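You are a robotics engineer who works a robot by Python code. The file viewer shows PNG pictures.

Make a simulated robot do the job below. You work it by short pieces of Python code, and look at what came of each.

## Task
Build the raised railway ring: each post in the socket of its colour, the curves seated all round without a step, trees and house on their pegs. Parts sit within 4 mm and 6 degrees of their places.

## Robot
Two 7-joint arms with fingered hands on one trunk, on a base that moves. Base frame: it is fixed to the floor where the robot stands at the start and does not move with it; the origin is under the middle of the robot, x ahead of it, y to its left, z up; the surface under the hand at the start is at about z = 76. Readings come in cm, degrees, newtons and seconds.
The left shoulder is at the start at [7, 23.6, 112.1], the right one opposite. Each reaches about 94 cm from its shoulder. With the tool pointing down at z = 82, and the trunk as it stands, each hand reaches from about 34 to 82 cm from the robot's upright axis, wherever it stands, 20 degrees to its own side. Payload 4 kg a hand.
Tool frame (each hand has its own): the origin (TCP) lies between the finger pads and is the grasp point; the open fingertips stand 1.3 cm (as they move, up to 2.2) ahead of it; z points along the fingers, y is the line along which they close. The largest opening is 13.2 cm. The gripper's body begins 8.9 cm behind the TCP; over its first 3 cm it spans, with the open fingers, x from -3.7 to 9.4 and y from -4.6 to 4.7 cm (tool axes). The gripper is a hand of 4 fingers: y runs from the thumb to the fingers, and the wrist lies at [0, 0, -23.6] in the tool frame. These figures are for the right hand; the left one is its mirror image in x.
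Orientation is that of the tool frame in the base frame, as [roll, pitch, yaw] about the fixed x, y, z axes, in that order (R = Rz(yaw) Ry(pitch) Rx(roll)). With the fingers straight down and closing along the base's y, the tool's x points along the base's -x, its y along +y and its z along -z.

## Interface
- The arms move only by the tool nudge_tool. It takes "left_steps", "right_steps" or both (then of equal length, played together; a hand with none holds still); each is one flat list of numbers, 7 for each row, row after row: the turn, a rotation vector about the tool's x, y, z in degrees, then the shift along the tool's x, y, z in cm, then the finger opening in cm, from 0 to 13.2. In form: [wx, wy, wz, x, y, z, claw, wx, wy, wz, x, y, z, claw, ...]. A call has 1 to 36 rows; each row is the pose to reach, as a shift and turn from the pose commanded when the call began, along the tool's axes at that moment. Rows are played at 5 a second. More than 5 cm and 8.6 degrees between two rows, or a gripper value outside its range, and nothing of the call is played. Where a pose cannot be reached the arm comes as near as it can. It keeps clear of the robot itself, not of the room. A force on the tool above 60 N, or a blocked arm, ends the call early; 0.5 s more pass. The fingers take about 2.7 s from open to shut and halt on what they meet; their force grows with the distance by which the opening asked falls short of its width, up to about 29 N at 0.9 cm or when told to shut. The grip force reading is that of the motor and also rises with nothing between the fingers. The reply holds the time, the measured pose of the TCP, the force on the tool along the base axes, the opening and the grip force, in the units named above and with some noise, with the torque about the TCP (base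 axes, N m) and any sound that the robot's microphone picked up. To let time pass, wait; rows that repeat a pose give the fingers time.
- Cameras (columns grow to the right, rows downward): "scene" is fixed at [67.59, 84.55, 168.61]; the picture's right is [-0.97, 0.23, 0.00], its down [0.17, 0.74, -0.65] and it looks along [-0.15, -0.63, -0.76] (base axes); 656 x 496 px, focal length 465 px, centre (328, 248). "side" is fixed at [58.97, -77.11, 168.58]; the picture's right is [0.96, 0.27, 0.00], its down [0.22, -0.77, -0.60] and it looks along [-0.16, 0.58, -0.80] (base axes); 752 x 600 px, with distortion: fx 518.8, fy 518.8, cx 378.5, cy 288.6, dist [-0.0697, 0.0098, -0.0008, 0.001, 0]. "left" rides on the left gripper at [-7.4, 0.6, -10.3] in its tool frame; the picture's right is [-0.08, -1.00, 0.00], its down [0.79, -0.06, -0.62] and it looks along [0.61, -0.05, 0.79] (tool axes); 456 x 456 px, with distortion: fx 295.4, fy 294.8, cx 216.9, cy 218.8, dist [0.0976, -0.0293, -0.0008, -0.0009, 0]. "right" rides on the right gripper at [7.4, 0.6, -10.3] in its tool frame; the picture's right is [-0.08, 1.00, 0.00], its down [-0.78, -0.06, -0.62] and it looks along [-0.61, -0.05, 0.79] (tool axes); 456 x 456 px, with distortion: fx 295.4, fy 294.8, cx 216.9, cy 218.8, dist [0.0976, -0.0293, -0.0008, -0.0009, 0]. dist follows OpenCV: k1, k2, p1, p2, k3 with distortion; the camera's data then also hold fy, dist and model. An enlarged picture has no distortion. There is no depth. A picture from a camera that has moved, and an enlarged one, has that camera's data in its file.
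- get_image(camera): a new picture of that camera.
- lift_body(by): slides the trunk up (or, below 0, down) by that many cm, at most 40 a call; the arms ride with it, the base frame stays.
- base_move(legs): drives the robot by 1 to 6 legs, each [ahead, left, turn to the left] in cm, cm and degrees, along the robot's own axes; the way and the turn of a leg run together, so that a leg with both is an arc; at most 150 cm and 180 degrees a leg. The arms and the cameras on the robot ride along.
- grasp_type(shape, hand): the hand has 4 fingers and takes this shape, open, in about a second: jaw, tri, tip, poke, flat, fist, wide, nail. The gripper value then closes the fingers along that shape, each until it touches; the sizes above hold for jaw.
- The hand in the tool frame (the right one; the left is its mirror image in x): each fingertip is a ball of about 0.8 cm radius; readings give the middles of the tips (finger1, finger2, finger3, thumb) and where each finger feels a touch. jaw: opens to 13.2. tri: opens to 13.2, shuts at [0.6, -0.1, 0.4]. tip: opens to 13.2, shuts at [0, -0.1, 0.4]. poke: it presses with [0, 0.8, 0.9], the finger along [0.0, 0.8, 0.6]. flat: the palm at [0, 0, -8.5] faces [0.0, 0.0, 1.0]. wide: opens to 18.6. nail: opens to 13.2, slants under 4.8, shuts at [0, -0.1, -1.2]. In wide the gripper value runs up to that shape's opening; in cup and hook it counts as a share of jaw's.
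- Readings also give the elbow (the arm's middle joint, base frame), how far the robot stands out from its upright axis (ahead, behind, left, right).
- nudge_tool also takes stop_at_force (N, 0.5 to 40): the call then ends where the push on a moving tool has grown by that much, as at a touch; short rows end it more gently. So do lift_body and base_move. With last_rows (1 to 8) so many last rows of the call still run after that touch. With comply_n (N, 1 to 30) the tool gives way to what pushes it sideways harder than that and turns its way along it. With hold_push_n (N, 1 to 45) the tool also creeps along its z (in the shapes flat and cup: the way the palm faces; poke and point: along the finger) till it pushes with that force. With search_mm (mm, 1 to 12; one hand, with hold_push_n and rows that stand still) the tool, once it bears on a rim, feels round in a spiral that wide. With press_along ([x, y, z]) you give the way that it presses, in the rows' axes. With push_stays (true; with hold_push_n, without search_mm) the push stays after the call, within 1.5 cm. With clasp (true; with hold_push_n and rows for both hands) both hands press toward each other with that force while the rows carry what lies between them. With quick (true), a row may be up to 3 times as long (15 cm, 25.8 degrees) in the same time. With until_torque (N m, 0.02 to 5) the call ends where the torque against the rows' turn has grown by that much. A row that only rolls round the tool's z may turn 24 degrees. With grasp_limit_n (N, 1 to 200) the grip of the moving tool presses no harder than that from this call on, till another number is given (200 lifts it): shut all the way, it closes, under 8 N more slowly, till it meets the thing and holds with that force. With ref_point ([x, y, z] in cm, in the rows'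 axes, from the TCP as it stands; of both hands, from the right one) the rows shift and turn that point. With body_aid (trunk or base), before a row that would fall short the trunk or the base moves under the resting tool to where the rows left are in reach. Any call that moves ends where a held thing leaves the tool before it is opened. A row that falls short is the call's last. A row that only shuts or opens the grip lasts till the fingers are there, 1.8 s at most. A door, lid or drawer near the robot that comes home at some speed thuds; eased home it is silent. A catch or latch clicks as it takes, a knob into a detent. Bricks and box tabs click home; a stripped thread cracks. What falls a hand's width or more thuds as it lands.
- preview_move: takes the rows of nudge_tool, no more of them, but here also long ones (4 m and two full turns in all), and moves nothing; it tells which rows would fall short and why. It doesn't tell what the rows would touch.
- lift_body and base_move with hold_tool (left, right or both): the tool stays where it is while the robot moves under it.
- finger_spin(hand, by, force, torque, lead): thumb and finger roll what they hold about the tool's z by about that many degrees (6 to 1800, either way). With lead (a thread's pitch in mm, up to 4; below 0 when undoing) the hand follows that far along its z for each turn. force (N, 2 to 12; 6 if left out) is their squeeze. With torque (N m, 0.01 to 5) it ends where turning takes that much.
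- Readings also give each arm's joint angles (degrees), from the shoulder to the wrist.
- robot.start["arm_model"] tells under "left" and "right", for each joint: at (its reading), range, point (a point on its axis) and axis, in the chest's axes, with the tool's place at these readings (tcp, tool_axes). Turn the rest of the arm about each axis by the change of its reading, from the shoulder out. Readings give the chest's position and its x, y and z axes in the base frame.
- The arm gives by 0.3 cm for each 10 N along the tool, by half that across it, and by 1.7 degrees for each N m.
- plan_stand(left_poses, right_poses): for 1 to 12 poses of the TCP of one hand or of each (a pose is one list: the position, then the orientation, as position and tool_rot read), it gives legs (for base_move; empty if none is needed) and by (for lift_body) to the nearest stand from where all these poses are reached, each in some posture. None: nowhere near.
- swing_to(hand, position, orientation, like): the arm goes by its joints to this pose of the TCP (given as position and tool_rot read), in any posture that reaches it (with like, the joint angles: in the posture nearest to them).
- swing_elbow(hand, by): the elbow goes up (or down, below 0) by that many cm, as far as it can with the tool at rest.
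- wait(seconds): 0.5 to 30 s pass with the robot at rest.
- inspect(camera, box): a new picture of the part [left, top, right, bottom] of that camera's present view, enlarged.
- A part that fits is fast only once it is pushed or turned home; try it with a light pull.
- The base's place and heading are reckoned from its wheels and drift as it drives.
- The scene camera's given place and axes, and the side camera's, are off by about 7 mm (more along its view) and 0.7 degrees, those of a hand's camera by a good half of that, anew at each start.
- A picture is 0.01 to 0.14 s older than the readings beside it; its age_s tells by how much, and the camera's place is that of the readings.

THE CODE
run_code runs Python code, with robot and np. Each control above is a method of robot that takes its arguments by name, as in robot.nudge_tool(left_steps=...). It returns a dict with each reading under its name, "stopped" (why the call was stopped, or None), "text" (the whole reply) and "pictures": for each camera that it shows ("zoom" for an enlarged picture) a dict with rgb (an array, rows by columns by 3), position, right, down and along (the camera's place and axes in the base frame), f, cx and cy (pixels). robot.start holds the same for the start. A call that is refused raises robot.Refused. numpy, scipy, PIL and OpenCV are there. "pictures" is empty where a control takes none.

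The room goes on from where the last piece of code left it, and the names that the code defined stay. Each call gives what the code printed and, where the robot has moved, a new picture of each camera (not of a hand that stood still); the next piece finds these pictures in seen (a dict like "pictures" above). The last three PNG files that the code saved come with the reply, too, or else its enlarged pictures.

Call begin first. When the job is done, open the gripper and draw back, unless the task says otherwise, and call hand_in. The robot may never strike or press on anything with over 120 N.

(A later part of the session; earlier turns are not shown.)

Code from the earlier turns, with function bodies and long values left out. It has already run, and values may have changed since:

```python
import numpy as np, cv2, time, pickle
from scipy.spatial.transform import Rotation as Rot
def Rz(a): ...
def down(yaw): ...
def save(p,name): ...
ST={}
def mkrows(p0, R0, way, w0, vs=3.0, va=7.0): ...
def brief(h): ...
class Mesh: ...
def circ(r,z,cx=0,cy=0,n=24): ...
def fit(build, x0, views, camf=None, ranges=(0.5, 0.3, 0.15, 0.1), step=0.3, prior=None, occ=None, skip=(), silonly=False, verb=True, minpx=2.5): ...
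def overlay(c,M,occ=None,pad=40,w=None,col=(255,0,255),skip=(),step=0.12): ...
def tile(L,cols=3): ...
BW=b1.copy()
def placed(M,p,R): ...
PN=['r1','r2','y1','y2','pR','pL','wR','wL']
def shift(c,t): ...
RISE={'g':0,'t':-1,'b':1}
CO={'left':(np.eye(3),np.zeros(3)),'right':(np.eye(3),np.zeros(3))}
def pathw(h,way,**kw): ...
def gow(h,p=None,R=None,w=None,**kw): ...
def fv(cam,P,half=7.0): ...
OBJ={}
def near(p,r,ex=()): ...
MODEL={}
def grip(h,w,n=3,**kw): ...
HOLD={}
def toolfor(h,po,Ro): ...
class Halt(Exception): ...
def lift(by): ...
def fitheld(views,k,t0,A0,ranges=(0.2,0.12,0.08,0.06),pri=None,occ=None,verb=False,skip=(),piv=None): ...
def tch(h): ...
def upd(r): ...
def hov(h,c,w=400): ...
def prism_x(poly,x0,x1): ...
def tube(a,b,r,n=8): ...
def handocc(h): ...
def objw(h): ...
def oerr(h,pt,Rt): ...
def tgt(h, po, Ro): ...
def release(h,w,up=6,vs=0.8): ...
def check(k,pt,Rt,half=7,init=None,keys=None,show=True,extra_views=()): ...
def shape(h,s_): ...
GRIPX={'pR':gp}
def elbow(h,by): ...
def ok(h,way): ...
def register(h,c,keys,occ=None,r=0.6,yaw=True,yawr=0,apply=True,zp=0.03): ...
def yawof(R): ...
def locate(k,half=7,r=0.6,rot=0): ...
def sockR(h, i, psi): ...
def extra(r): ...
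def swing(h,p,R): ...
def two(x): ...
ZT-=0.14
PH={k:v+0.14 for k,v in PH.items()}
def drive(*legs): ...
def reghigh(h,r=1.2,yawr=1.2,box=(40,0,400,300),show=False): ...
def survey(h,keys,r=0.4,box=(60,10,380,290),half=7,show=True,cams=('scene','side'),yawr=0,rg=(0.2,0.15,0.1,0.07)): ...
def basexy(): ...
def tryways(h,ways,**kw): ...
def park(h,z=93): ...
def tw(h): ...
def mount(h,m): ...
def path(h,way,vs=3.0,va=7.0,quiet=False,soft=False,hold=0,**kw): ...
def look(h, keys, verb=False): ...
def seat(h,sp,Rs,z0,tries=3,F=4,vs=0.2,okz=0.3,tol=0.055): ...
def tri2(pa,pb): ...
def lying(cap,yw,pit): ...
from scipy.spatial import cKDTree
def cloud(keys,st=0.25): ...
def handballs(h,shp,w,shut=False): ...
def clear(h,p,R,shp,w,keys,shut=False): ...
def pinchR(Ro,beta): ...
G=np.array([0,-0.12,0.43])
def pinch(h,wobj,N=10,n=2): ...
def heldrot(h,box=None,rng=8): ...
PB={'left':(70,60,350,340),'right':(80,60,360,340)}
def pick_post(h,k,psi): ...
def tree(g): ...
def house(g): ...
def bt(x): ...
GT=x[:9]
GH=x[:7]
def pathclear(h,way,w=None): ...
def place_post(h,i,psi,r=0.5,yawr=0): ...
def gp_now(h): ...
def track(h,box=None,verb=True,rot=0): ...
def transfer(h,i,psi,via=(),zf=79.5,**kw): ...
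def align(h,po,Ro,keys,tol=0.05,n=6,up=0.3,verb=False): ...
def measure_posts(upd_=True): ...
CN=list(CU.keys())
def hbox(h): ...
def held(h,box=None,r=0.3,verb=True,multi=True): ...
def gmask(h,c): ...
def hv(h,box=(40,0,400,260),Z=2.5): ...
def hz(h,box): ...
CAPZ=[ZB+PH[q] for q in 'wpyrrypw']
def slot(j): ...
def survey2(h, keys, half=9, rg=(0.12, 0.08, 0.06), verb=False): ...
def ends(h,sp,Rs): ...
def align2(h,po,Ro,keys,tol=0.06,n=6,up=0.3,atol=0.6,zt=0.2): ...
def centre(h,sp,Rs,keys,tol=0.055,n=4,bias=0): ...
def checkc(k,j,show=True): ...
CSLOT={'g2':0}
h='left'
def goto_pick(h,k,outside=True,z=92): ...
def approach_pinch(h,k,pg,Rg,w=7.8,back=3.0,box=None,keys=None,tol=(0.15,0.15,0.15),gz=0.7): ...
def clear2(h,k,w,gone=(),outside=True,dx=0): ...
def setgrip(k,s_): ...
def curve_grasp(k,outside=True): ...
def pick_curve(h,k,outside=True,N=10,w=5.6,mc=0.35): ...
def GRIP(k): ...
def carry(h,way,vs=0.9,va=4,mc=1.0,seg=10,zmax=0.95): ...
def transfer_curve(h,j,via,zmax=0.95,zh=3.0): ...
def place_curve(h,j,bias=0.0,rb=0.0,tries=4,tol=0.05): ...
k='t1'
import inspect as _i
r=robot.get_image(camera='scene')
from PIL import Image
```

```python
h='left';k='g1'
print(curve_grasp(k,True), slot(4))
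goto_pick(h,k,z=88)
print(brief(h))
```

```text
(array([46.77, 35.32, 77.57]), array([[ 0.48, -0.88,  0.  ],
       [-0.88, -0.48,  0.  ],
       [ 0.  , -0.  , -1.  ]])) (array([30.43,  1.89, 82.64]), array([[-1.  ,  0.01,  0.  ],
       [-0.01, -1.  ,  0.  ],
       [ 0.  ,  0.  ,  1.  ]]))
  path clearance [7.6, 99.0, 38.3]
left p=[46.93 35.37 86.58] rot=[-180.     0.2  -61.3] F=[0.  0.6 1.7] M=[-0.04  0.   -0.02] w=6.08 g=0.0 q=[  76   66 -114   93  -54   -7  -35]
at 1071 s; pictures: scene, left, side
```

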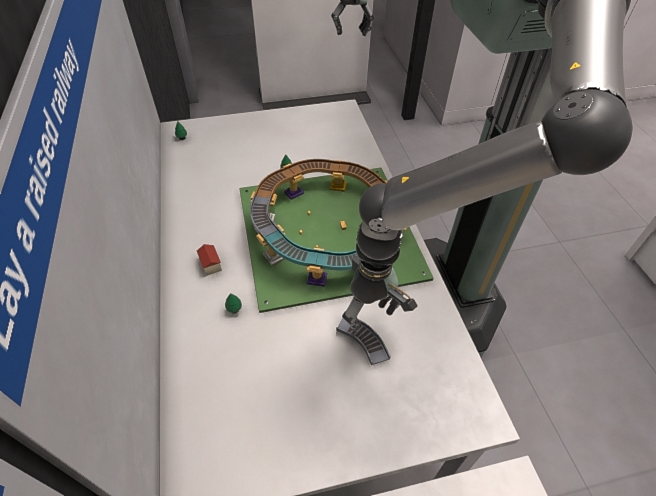

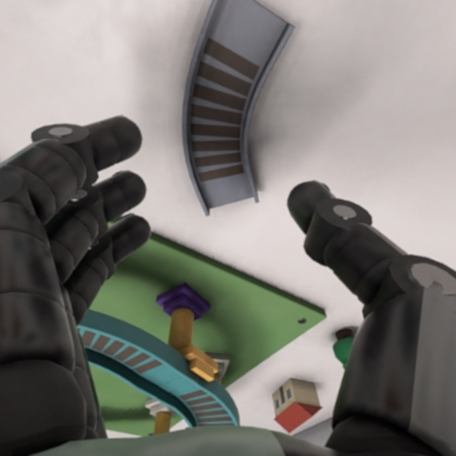

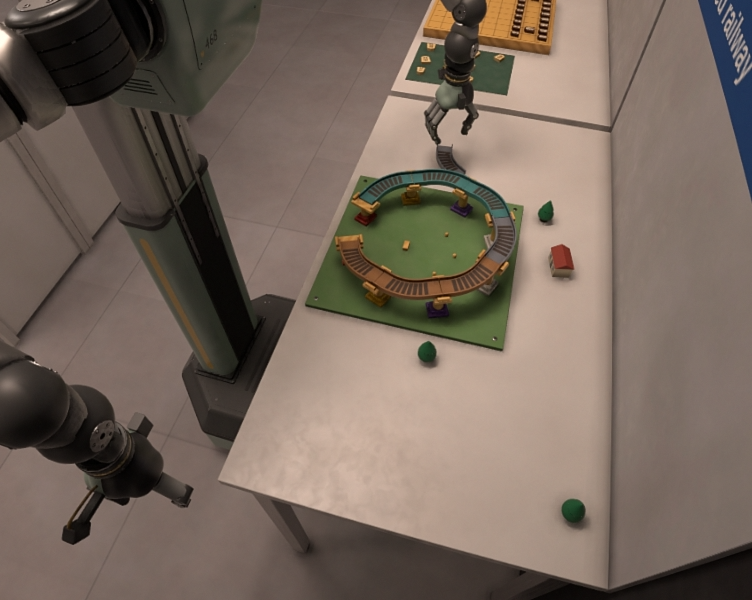

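```python
sp,Rs=slot(4); pg,R=curve_grasp(k,True)
via=[(44,34,87.5,-30),(36,24,88.5,30),(31,10,88.5,85)]
ok(h,[(pg,R)]+[(np.r_[v[:3]],down(v[3])) for v in via]+[(sp+[0,0,4],down(90.7)),(sp+[0,0,1],down(90.7))])
pick_curve(h,k,N=10,w=5.8)
```

```text
clearance (8.04, 0.27, 38.4)
  register left d= [-0.1   0.03  0.01 -0.06] ztot 0.04 score 2.04 [(648, 704, 0.11)]
  held g1 grip [ 0.1  -0.    0.48] tilt [-0.26  1.76] turn -0.08 sc 2.04 [(725, 745, 0.16)]
  touch [[-2.14, 1.89, 0.48], [0.14, 2.14, 0.51], [2.19, 1.89, 0.46], [-0.11, -2.26, 0.36]] 3.76 [0.5, -0.3, -0.9]
  held g1 grip [ 0.1  -0.06  0.47] tilt [-0.72  1.65] turn -0.24 sc 2.14 [(691, 704, 0.19)]
  touch [[-2.23, 1.88, 0.51], [0.09, 2.09, 0.49], [2.24, 1.87, 0.51], [-0.09, -2.28, 0.43]] 3.78
at 1081 s; pictures: scene, left, side, sh.png
```

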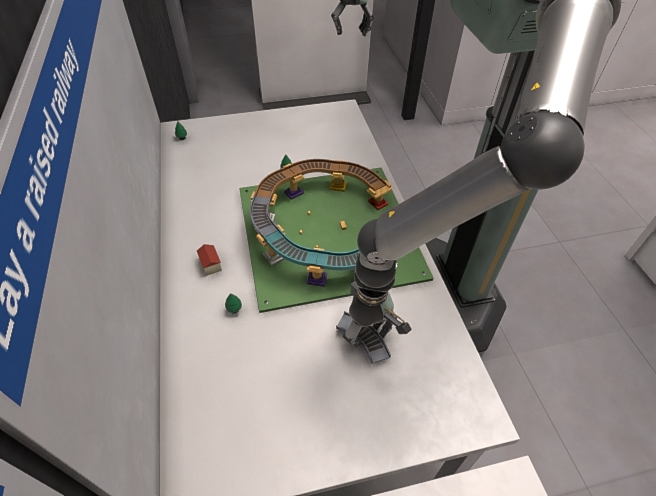

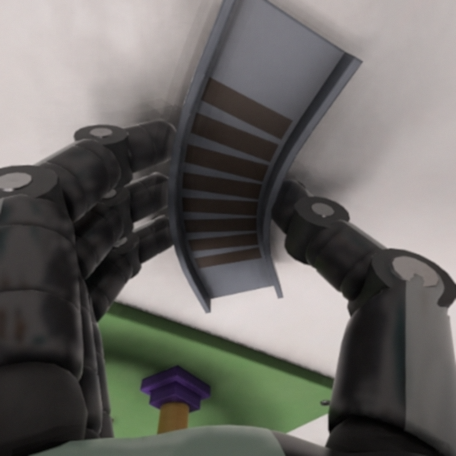

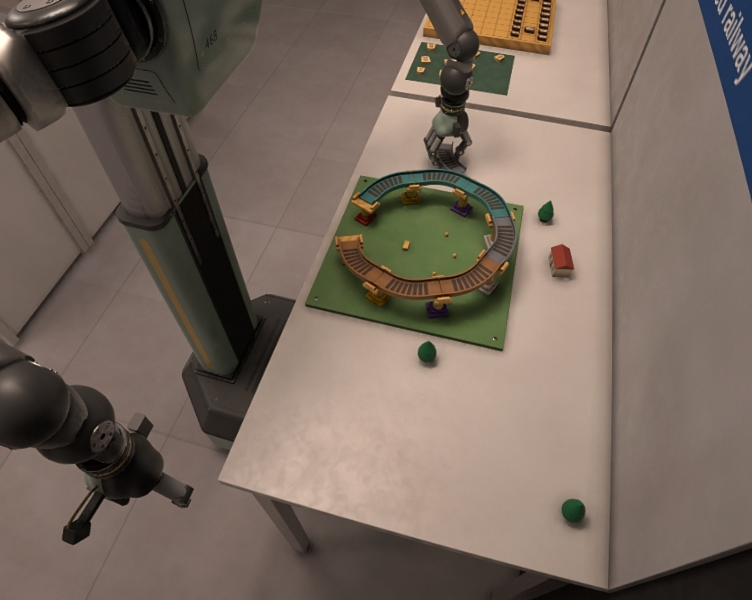

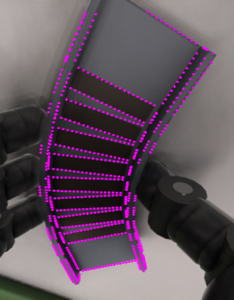

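```python
via=[(45,35,81.5,-10),(42,35,82,50),(38,33,87.5,70),(33,20,88,85),(30.5,6,88,90.7)]
transfer_curve(h,4,via)
Image.new('RGB',(8,8)).save('z.png')
```

```text
path clearance (hand, load, wall) [2.0, 1.6, 37.6]
left p=[30.5   2.04 86.72] rot=[178.3   0.5 -89.7] F=[-0.2  0.3 -0.6] M=[0.01 0.   0.04] w=3.68 g=9.9 q=[  69   27 -115  122  -70  -33    4] grip [ 0.09 -0.14  0.44]
  held g1 grip [ 0.09 -0.14  0.44] tilt [-1.63  2.25] turn -0.84 sc 2.18 [(670, 678, 0.18)]
at 1107 s; pictures: scene, left, side, z.png
```

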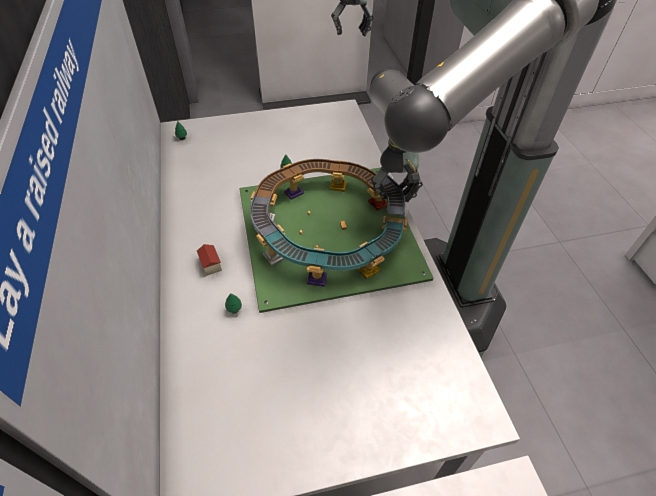

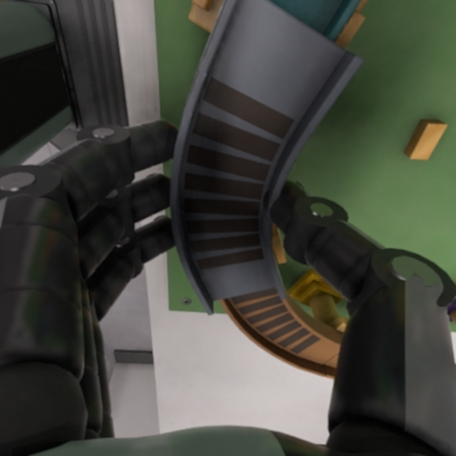

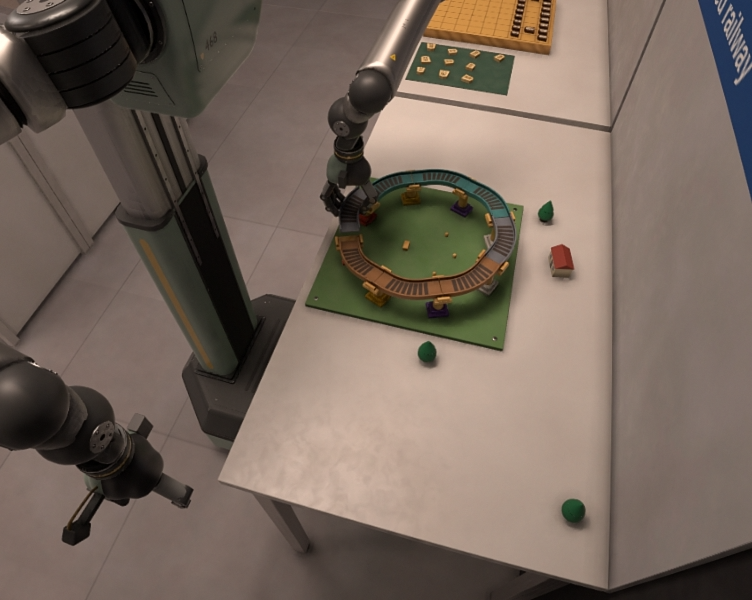

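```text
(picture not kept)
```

```python
place_curve(h,4,rb=0.04)
p,R=tw(h); way=[((34,35,95),down(90))]; ok(h,way); pathw(h,[(a,b,6.2) for a,b in way],quiet=True)
checkc('g1',4)
```

```text
register left d= [ 0.22 -0.08  0.08 -0.06] ztot 0.12 score 2.05 [(575, 608, 0.18)]
  survey g1 change [ 0.    0.07  0.07  0.01  1.59 -0.11] [(645, 695, 0.15), (571, 575, 0.21), (562, 566, 0.25)] grip point [ 0.02 -0.14  0.37]
  align 0 [ 0.09  0.04 -0.07] [ 0.03 -0.01  0.14] [(1090, 1112, 0.18), (1593, 1599, 0.19), (1592, 1602, 0.18)]
  align 1 [ 0.07  0.03 -0.03] [-0.02 -0.14  0.1 ] [(1106, 1119, 0.18), (1588, 1592, 0.19), (1603, 1610, 0.18)]
  align 2 [-0.05 -0.01  0.07] [ 0.01 -0.06  0.12] [(1107, 1119, 0.19), (1597, 1603, 0.2), (1605, 1614, 0.18)]
  ! ['stopped in row 13 (left hand): touch']
  down [-0.05 -0.1   0.08 -0.12 -0.03  0.06] [-0.08  0.39  0.06] [0.0, -0.1, 0.4]
  placed g1 slot 4 ends (radial,along,z) [[-0.05, -0.08, 0.06], [-0.11, -0.01, 0.05]] rot [-0.04  0.01  0.06] [(721, 721, 0.17), (739, 739, 0.15)]
at 1124 s; pictures: scene, left, side, sh.png
```

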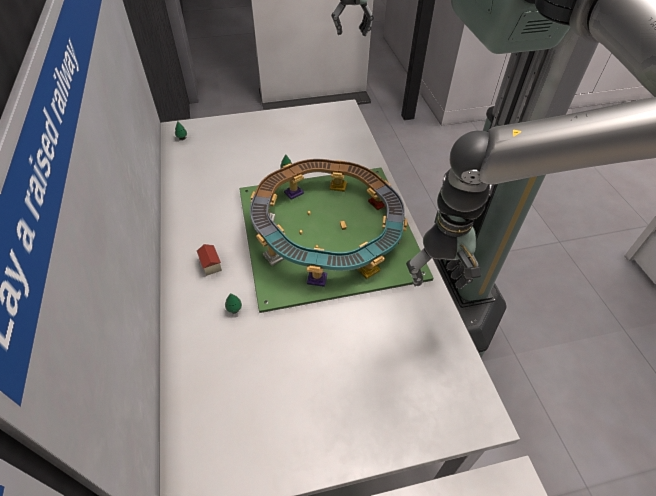

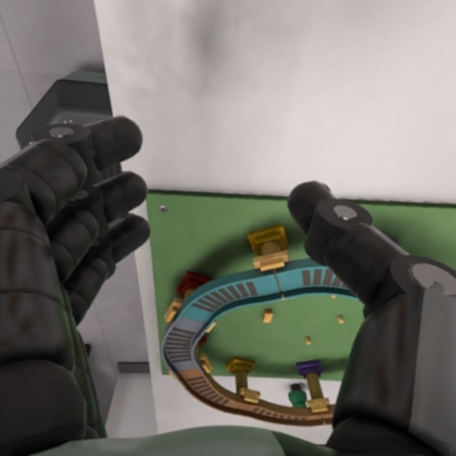

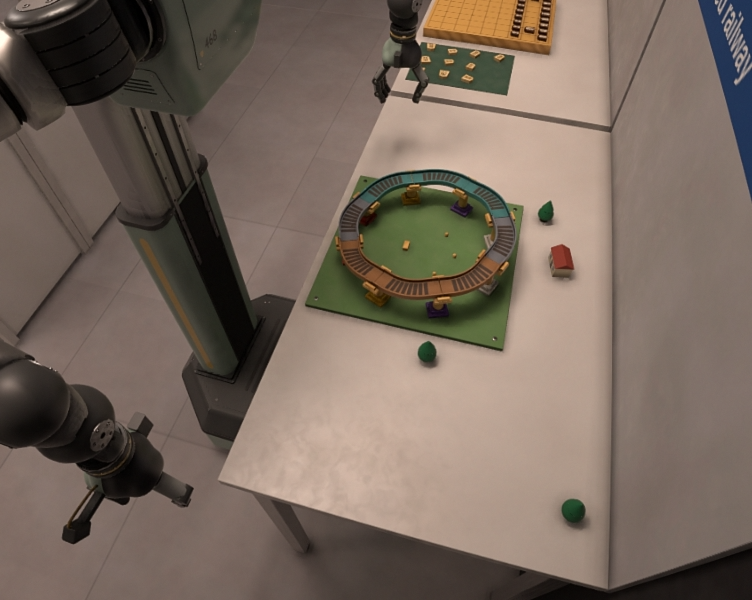

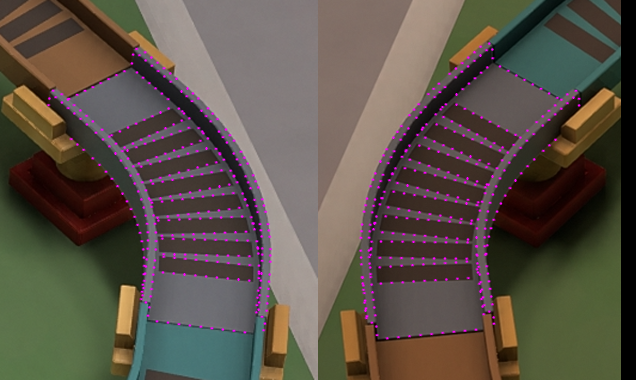

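```python
def raw(c,w=330):
    im=Image.fromarray(c['rgb']); return im.resize((w,int(w*im.size[1]/im.size[0])),Image.LANCZOS)
L=[]
for k_ in ['T1','T2','T3','H']:
    for n in ('scene','side'):
        c=fv(n,OBJ[k_][0]+[0,0,3],5); L.append(raw(c))
W_=Image.new('RGB',(330*4,660))
for i,im in enumerate(L): W_.paste(im,((i//2)*330,(i%2)*330))
W_.save('a.png')
L=[raw(fv(n,np.array([49,2,77.5]),10),700) for n in('scene','side')]
W_=Image.new('RGB',(1400,700))
for i,im in enumerate(L): W_.paste(im,(i*700,0))
W_.save('b.png')
print(BW)
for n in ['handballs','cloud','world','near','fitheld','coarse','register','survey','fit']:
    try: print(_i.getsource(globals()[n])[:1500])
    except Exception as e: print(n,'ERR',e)
```

```text
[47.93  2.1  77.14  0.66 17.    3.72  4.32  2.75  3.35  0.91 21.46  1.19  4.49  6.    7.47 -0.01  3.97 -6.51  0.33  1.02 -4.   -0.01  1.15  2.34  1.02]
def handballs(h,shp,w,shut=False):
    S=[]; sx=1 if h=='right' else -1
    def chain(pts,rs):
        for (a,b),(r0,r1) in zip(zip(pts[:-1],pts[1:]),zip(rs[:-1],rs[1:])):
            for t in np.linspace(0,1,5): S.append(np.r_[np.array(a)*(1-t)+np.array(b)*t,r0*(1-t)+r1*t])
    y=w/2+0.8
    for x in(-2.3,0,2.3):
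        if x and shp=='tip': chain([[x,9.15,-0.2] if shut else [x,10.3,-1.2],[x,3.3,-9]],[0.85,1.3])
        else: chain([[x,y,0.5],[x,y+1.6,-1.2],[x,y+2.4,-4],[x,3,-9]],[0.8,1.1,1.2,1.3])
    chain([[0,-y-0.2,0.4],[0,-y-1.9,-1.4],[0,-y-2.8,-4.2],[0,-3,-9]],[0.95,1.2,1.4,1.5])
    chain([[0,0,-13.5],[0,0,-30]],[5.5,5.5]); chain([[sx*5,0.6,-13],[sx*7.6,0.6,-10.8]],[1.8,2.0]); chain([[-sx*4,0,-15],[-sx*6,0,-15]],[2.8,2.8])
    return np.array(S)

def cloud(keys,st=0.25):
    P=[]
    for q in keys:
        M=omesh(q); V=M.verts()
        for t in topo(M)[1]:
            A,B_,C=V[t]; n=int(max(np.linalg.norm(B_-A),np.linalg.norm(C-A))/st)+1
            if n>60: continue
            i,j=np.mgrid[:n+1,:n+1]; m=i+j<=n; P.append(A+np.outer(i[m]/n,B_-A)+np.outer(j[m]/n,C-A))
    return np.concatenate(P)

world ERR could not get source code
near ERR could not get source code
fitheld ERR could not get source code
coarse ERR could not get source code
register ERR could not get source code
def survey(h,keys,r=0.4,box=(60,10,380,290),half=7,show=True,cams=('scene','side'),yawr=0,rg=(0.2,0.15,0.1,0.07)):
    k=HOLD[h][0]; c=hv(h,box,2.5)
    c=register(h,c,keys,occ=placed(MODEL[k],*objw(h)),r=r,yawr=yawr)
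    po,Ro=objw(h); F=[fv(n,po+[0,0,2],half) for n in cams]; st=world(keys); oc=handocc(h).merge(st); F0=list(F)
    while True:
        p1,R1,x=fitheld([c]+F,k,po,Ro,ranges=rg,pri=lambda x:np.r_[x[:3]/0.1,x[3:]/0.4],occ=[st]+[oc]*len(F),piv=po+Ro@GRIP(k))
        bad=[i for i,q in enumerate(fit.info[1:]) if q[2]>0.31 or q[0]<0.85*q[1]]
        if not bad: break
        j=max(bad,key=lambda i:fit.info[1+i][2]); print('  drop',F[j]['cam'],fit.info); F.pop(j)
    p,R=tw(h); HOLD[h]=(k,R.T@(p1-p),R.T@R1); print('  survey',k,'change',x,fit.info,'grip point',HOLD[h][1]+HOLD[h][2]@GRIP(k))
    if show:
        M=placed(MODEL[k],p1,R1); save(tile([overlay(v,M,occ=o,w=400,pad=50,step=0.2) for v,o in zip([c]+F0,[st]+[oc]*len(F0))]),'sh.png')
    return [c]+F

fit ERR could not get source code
at 1124 s; pictures: a.png, b.png
```

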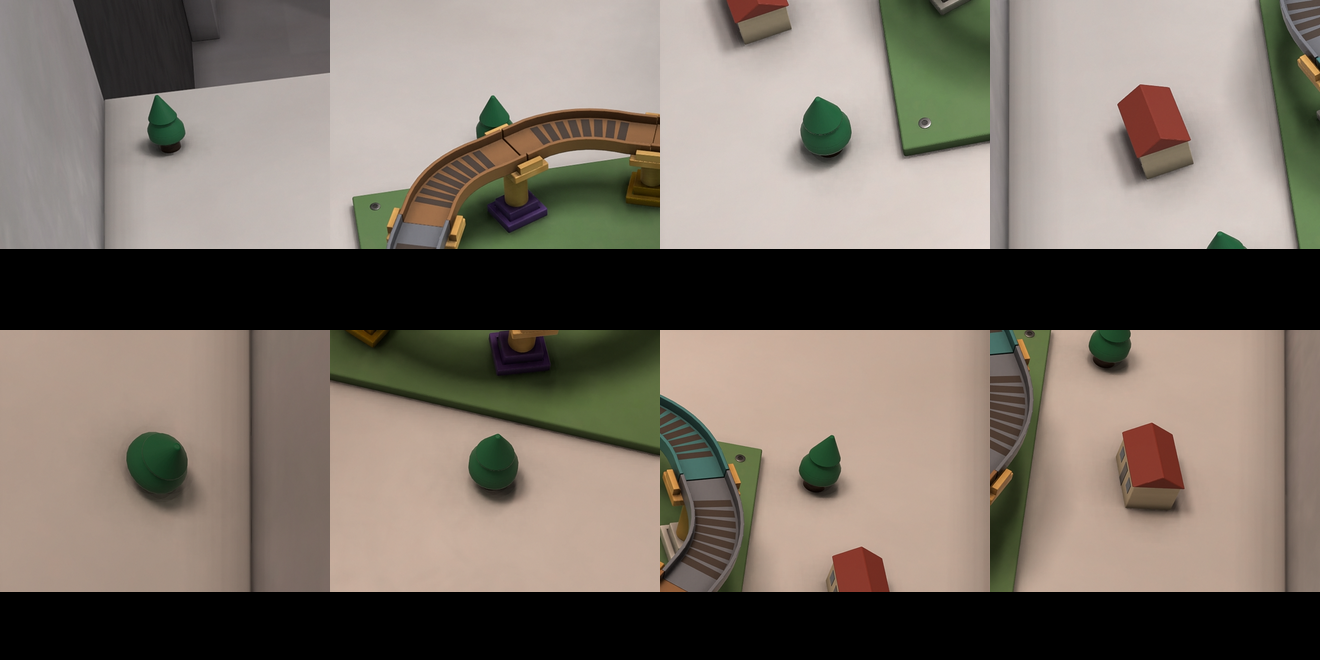

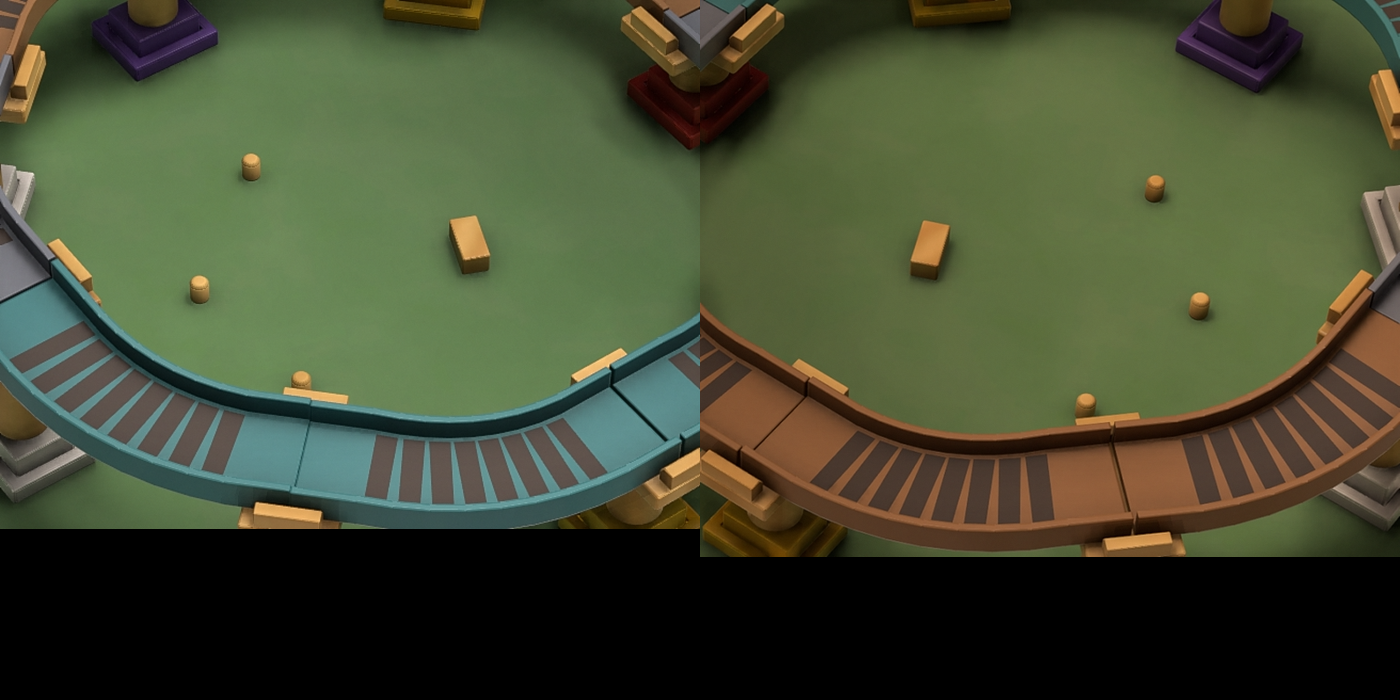

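```python
drive([11,4.9,0.3]); lift(-4); print(basexy(),ST.get('chest_position'),brief('left'),brief('right'))
h='left'; reghigh(h,show=True); CO['right']=CO['left']
```

```text
base [14.14, -3.96, -0.1] []
[14.11 -3.97] None left p=[44.31 39.97 90.91] rot=[179.9   0.1 -90. ] F=[0.3 0.5 0.6] M=[-0.01 -0.01 -0.02] w=6.06 g=0.1 q=[  88   91 -117  124  -65  -16  -61] right p=[ 35.98 -62.2   93.36] rot=[-180.    -0.2  -90.1] F=[-0.2  0.3 -0.2] M=[0.01 0.05 0.  ] w=6.19 g=0.1 q=[  99  116 -116  113  -74  -11  -94]
  register left d= [0.01 0.01 0.   0.09] ztot 0.07 score 1.87 [(788, 806, 0.45)]
at 1127 s; pictures: scene, right, left, side, sh.png
```

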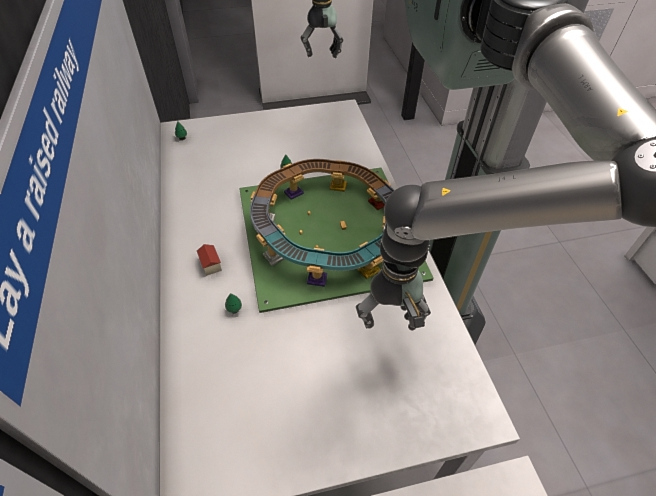

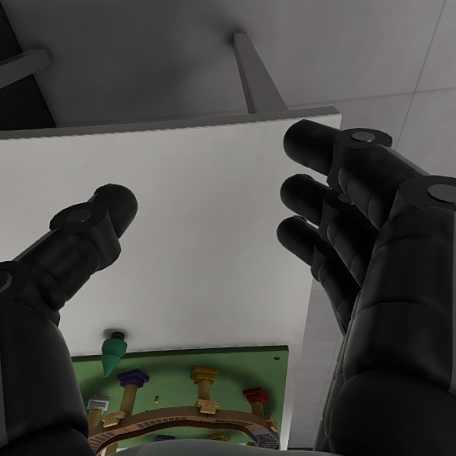

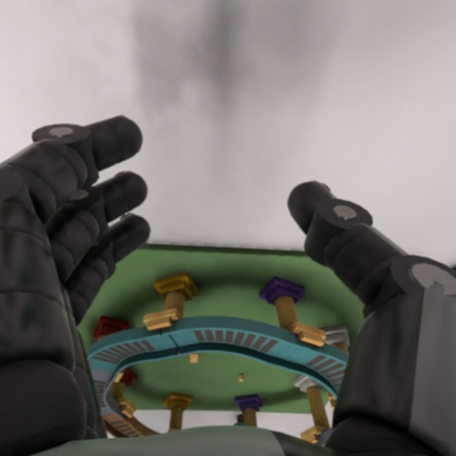

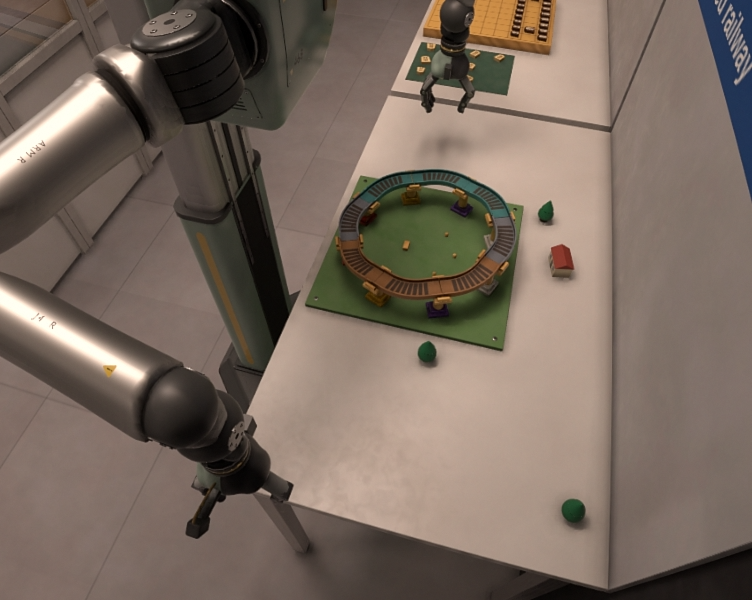

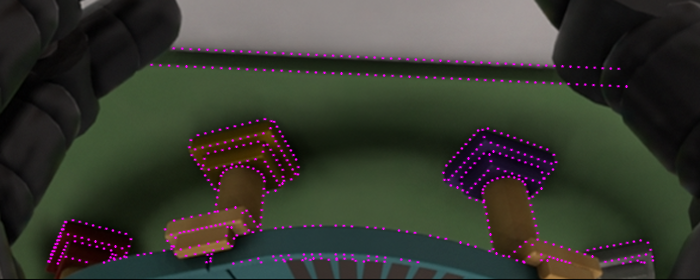

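```python
Rv=down(90); Rv=Rot.from_rotvec([np.radians(-22),0,0]).as_matrix()@Rv
print(Rv[:,2])
way=[((60,42,90),down(90)),((74.5,33,88),Rv),((74.5,33,80.5),Rv)]
print(pathclear(h,way,9)); ok(h,way); pathw(h,[(a,b,9) for a,b in way],quiet=True)
c=hv(h,(100,150,340,400),3); V_T3=[c]; raw(c,800).save('a.png'); print(c['position'])
```

```text
[ 0.   -0.37 -0.93]
(np.float64(8.3), 99, np.float64(8.3))
[73.77 43.37 87.43]
at 1131 s; pictures: scene, left, side, a.png
```

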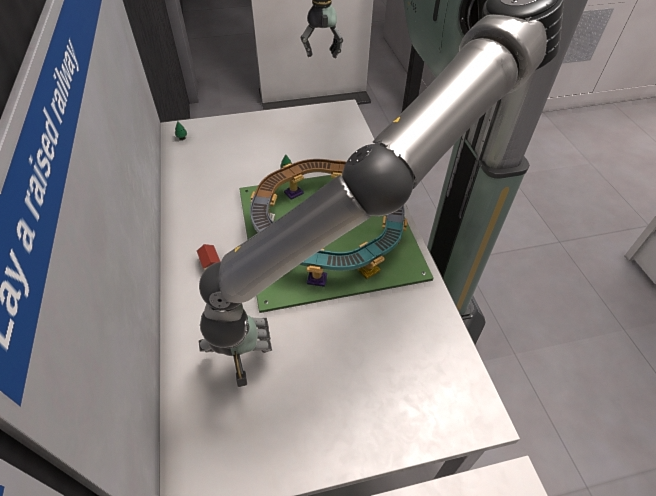

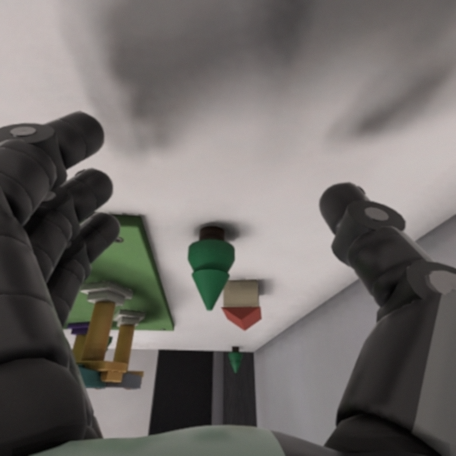

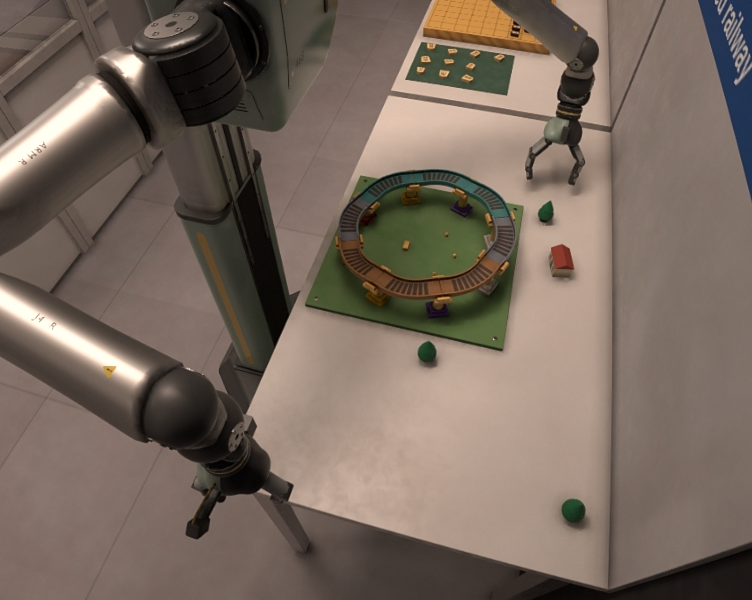

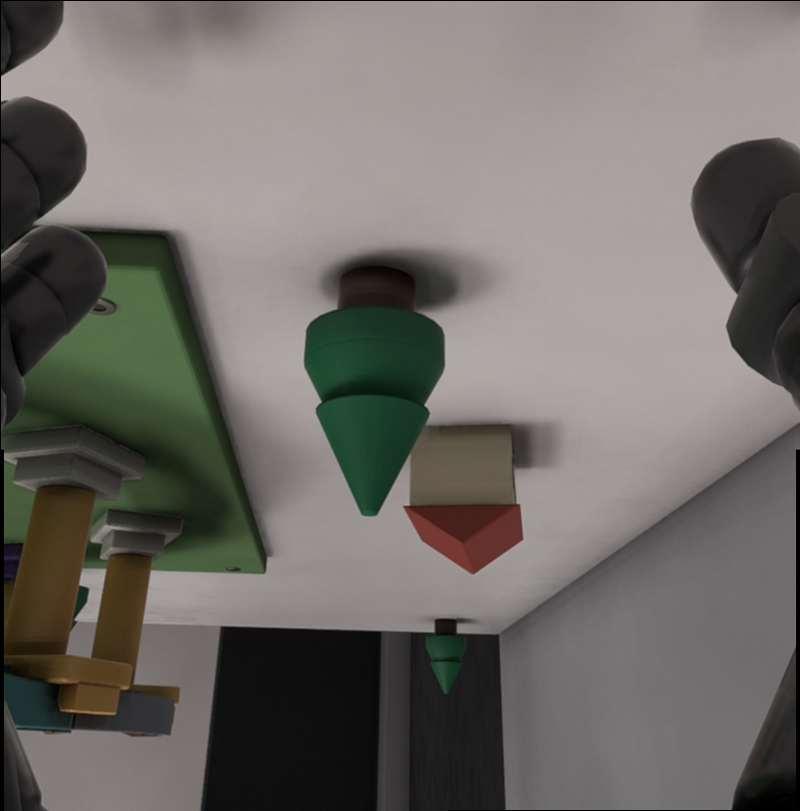

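```python
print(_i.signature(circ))
def tree2(g):
    tr,th,br,bz,r2,z2,r3,tz,tt=g; M=Mesh(); M.loft([circ(tr,0),circ(tr,th)],tag='trunk')
    M.loft([circ(br,th),circ(br,bz),circ(r2,z2)],tag='body'); M.loft([circ(r3,z2),circ(tt,tz)],tag='cone'); return M
c=hv(h,(150,200,275,330),6)
F=[fv(n,OBJ['T3'][0]+[0,0,3],3.5) for n in('scene','side')]
g0=np.array([1.05,1.6,1.85,2.4,1.1,4.0,1.45,6.7,0.18])
def bld(x): return placed(tree2(x[5:]),np.r_[x[:2],ZT],np.eye(3))
vs_=[c]+F
x0=np.r_[OBJ['T3'][0][:2],0,0,0,g0]
x=fit(bld,x0,vs_,camf=lambda x,i:shift(c,x[2:5]) if i==0 else vs_[i],ranges=(0.3,0.2,0.12,0.08,0.05),step=0.12,prior=lambda x:np.r_[x[2:5]/0.3,(x[5:]-g0)/0.5],verb=False)
print(x,fit.info)
save(tile([overlay(v,bld(x),w=450,pad=40,step=0.15) for v in [shift(c,x[2:5])]+F]),'sh.png')
```

```text
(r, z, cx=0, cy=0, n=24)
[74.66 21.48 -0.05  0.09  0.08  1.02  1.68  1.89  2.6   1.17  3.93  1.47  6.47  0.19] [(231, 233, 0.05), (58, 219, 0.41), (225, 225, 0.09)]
at 1131 s; pictures: scene, side, sh.png
```

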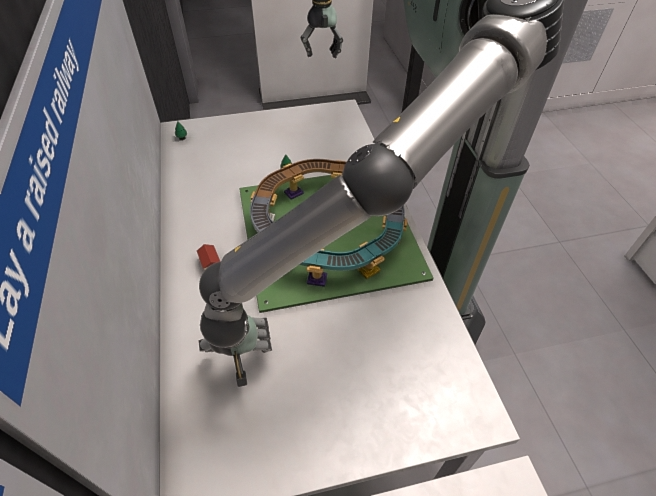

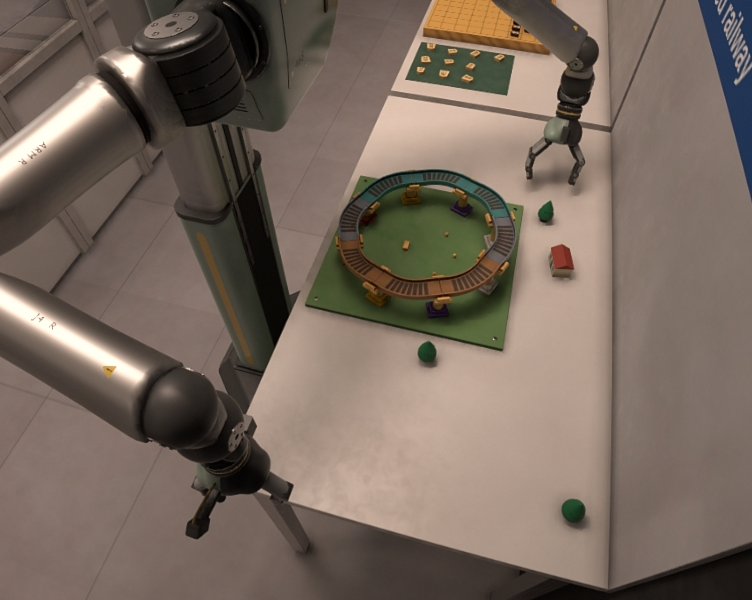

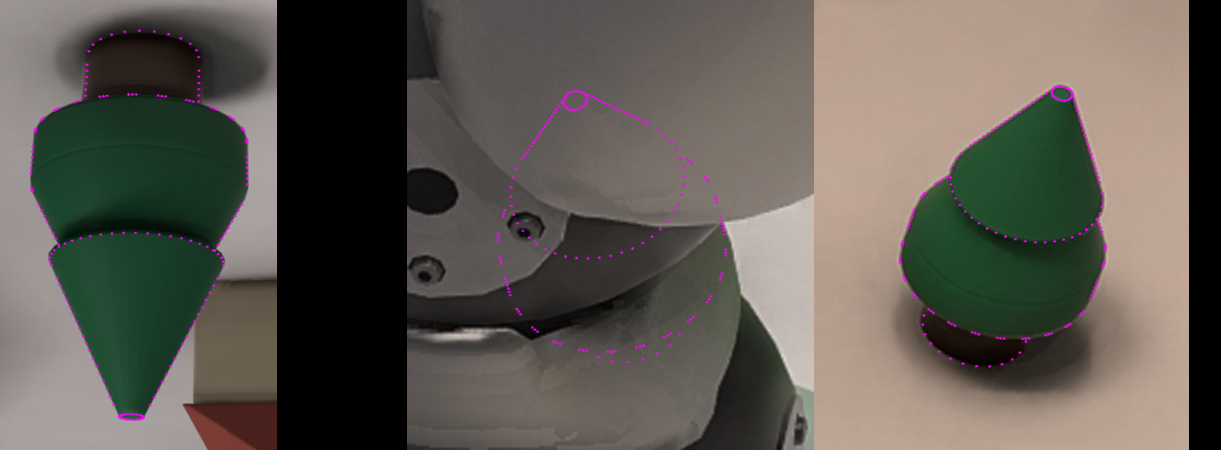

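```python
GT2=x[5:].copy(); print(type(MODEL['T1']))
for k_ in('T1','T2','T3'): MODEL[k_]=tree2(GT2); GRIPX[k_]=np.array([0,0,1.85])
OBJ['T3']=(np.r_[x[:2],ZT],np.eye(3))
PEG=[BW[:3]+Rz(BW[3])@np.r_[BW[12+2*i:14+2*i],0] for i in range(3)]; print(PEG)
HP=BW[:3]+Rz(BW[3])@np.r_[BW[20:22],0]; print(HP)
way=[((70,38,92),down(90))]; ok(h,way); pathw(h,[(a,b,6.2) for a,b in way],quiet=True)
sv=dict(OBJ); ring=[q for q in OBJ if q in PN or q in CN]
for i in range(3): OBJ['T%d'%(i+1)]=(PEG[i],np.eye(3))
TR=cKDTree(cloud(ring)); TT=[cKDTree(cloud(['T%d'%(i+1)])) for i in range(3)]
OBJ.update(sv)
for hh in('left','right'):
  for i in range(3):
    print(hh,'peg',i)
    for yaw in range(-90,270,30):
        S=handballs(hh,'jaw',5.2); d=[]
        for T in [TR]+[TT[j] for j in range(3) if j!=i]:
            d.append(min((T.query(S[:,:3]@down(yaw).T+PEG[i]+[0,0,2.3+dz])[0]-S[:,3]).min() for dz in np.arange(0,12,1.)))
        print('   ',yaw,np.round(d,1),end=';')
    print()
Image.new('RGB',(8,8)).save('z.png')
```

```text
<class 'Mesh'>
[array([52.35,  8.15, 77.14]), array([55.4 ,  2.17, 77.14]), array([51.98, -4.37, 77.14])]
[43.93  2.04 77.14]
left peg 0
    -90 [0.8 1.  6.2];    -60 [0.3 3.1 7.7];    -30 [-0.5  2.7  5.2];    0 [-0.6  0.4  4.1];    30 [ 0.2 -1.2  5.5];    60 [2.2 0.8 8. ];    90 [0.5 3.2 8. ];    120 [0.5 2.7 5.6];    150 [-0.3  0.5  4.1];    180 [-0.4 -1.1  4.5];    210 [ 1.8 -0.9  4.2];    240 [ 1.1 -1.   5.9];
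left peg 1
    -90 [0.2 3.2 3.7];    -60 [0.2 2.7 1.2];    -30 [-0.1  0.5 -0.7];    0 [ 1.3 -1.1  0.9];    30 [ 0.8 -0.9  3.3];    60 [-0.4 -1.   3.6];    90 [0.3 1.  1.5];    120 [-0.4  3.1 -0.6];    150 [ 0.8  2.7 -0.3];    180 [ 1.6  0.4 -0.7];    210 [-0.1 -1.2  1.1];    240 [0.2 0.8 3.2];
left peg 2
    -90 [0.9 8.  1.5];    -60 [ 1.2  5.6 -0.6];    -30 [ 1.7  4.1 -0.3];    0 [-0.6  4.5 -0.7];    30 [-1.   4.2  1.1];    60 [0.4 5.9 3.2];    90 [0.7 6.2 3.7];    120 [2.6 7.7 1.2];    150 [ 0.1  5.2 -0.7];    180 [-0.9  4.1  0.9];    210 [-0.7  5.5  3.3];    240 [-0.1  8.   3.6];
right peg 0
    -90 [0.8 1.  8.2];    -60 [0.3 3.1 7.7];    -30 [-0.5  2.7  5.2];    0 [-0.6  0.4  4.1];    30 [ 0.2 -1.2  5.5];    60 [2.5 0.8 7.8];    90 [0.5 3.2 6.1];    120 [0.5 2.7 5.6];    150 [-0.3  0.5  4.1];    180 [-0.4 -1.1  4.5];    210 [ 1.5 -0.9  4.2];    240 [ 1.1 -1.   5.9];
right peg 1
    -90 [0.2 3.2 3.7];    -60 [0.2 2.7 1.2];    -30 [-0.1  0.5 -0.7];    0 [ 1.5 -1.1  0.9];    30 [ 0.8 -0.9  3.3];    60 [-0.4 -1.   3.6];    90 [0.3 1.  1.5];    120 [-0.4  3.1 -0.6];    150 [ 0.8  2.7 -0.3];    180 [ 1.3  0.4 -0.7];    210 [-0.1 -1.2  1.1];    240 [0.2 0.8 3.2];
right peg 2
    -90 [0.9 6.1 1.5];    -60 [ 1.2  5.6 -0.6];    -30 [ 1.9  4.1 -0.3];    0 [-0.6  4.5 -0.7];    30 [-1.   4.2  1.1];    60 [0.4 5.9 3.2];    90 [0.7 8.2 3.7];    120 [2.3 7.7 1.2];    150 [ 0.1  5.2 -0.7];    180 [-0.9  4.1  0.9];    210 [-0.7  5.5  3.3];    240 [-0.1  7.8  3.6];
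at 1133 s; pictures: scene, left, side, z.png
```

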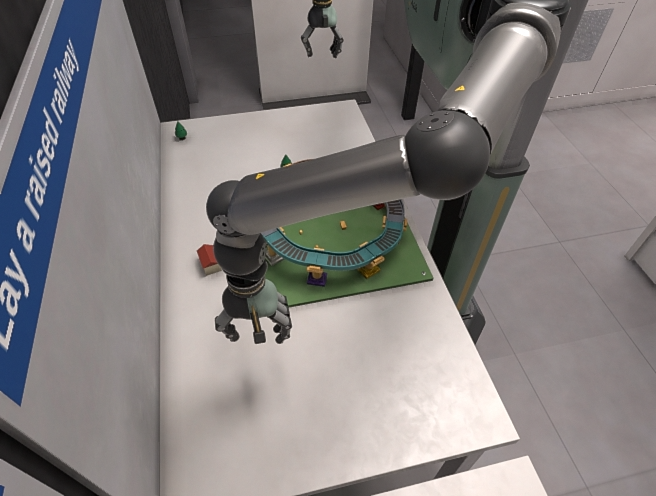

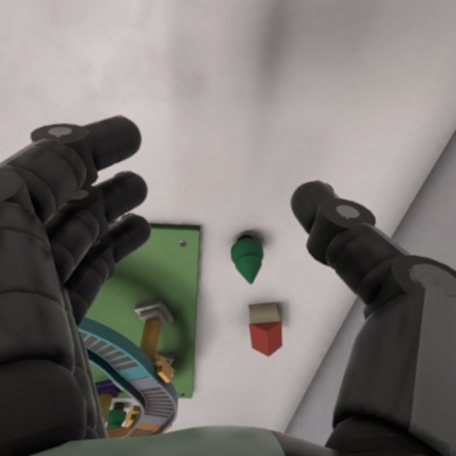

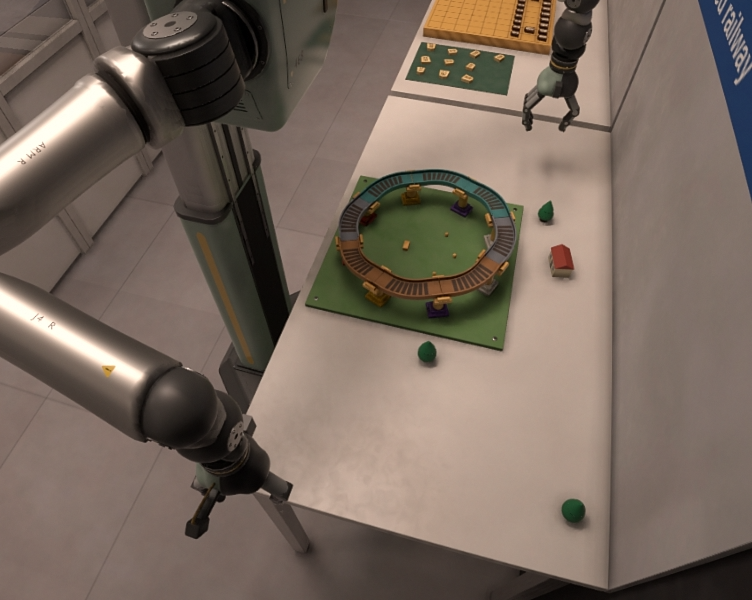

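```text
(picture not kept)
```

```python
k='T3'; R=down(110); pg=OBJ[k][0]+GRIP(k)-R@np.array(G)
print(pg,clear(h,pg,R,'jaw',6.2,near(pg,25,[k])))
way=[(pg+[0,0,12],R)]; print(pathclear(h,way,6.2))
ok(h,way+[(pg,R),(pg+[0,0,14],R),(PEG[1]+[0,0,16],down(175)),(PEG[1]+[0,0,2],down(175))])
pathw(h,[(a,b,6.2) for a,b in way],quiet=True)
c=approach_pinch(h,k,pg,R,w=6.2,back=5.5,tol=(0.1,0.1,0.12),keys=['board']+near(pg,24))
save(hov(h,c,400),'sh.png'); print(brief(h))
```

```text
[74.55 21.44 78.23] (6.06, 0.93, 10.1)
(np.float64(7.4), 99, np.float64(10.1))
  register left d= [ 0.04  0.07 -0.09  0.09] ztot -0.01 score 2.13 [(290, 294, 0.22)]
  held T3 grip [ 0.08 -0.22  0.44] tilt [-0.7  -0.08] turn 20.79 sc 2.22 [(106, 106, 0.05)]
left p=[74.34 21.3  78.15] rot=[-179.9    0.3  -70. ] F=[ 0.5 -0.2 -0.8] M=[ 0.    0.   -0.01] w=6.13 g=0.0 q=[  73   24 -112   55  -57    2  -35]
at 1141 s; pictures: scene, left, side, sh.png
```

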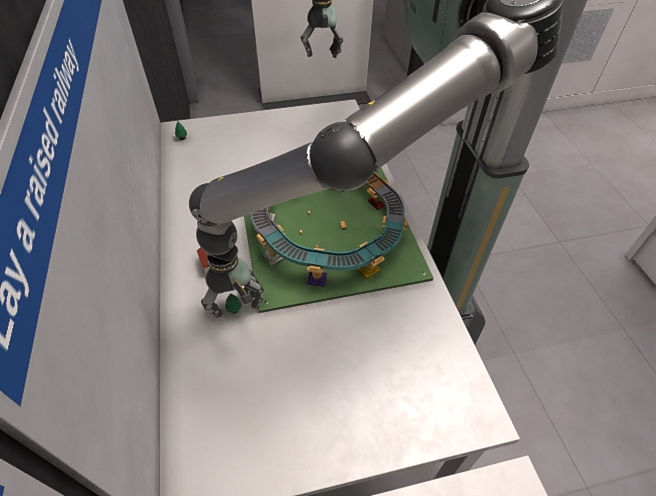

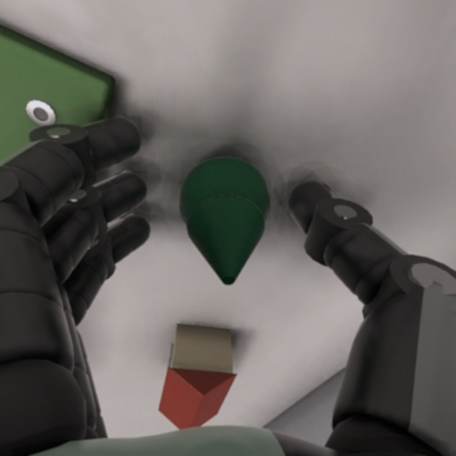

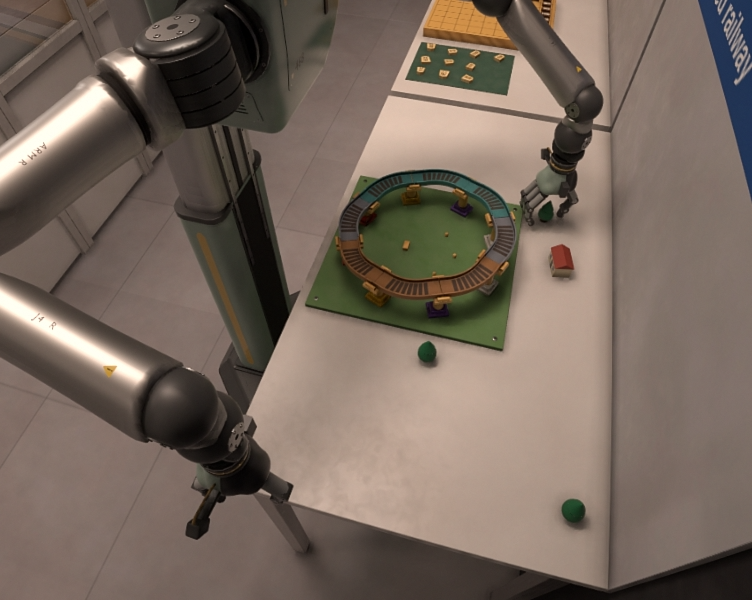

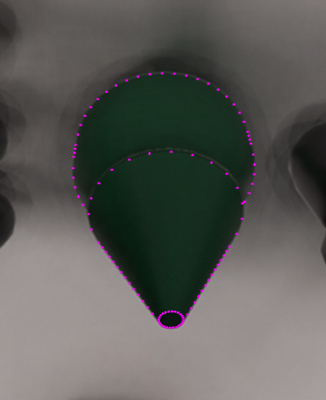

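```python
grip(h,4.6); grip(h,0,grasp_limit_n=7); print(tch(h),ST[h+'_width'],ST[h+'_force'],ST[h+'_grip_force'])
print({q:v for q,v in ST.items() if 'left' in q and ('tip' in q or 'touch' in q)})
c=held(h)
save(hov(h,c,400),'sh.png')
```

```text
[[nan, nan, nan], [0.11, 1.84, 0.46], [1.62, 1.03, 0.45], [-0.13, -1.91, 0.32]] 2.7 [1.2, -0.2, 0.2] 0.1
{'left_fingertips': [[-2.28, 1.28, 0.5], [0.02, 2.64, 0.64], [2.36, 1.35, 0.56], [-0.05, -2.8, 0.43]], 'left_touch': [None, [0.11, 1.84, 0.46], [1.62, 1.03, 0.45], [-0.13, -1.91, 0.32]]}
  held T3 grip [ 0.04 -0.15  0.45] tilt [-0.76 -0.17] turn 20.89 sc 2.03 [(82, 82, 0.07)]
at 1145 s; pictures: scene, left, side, sh.png
```

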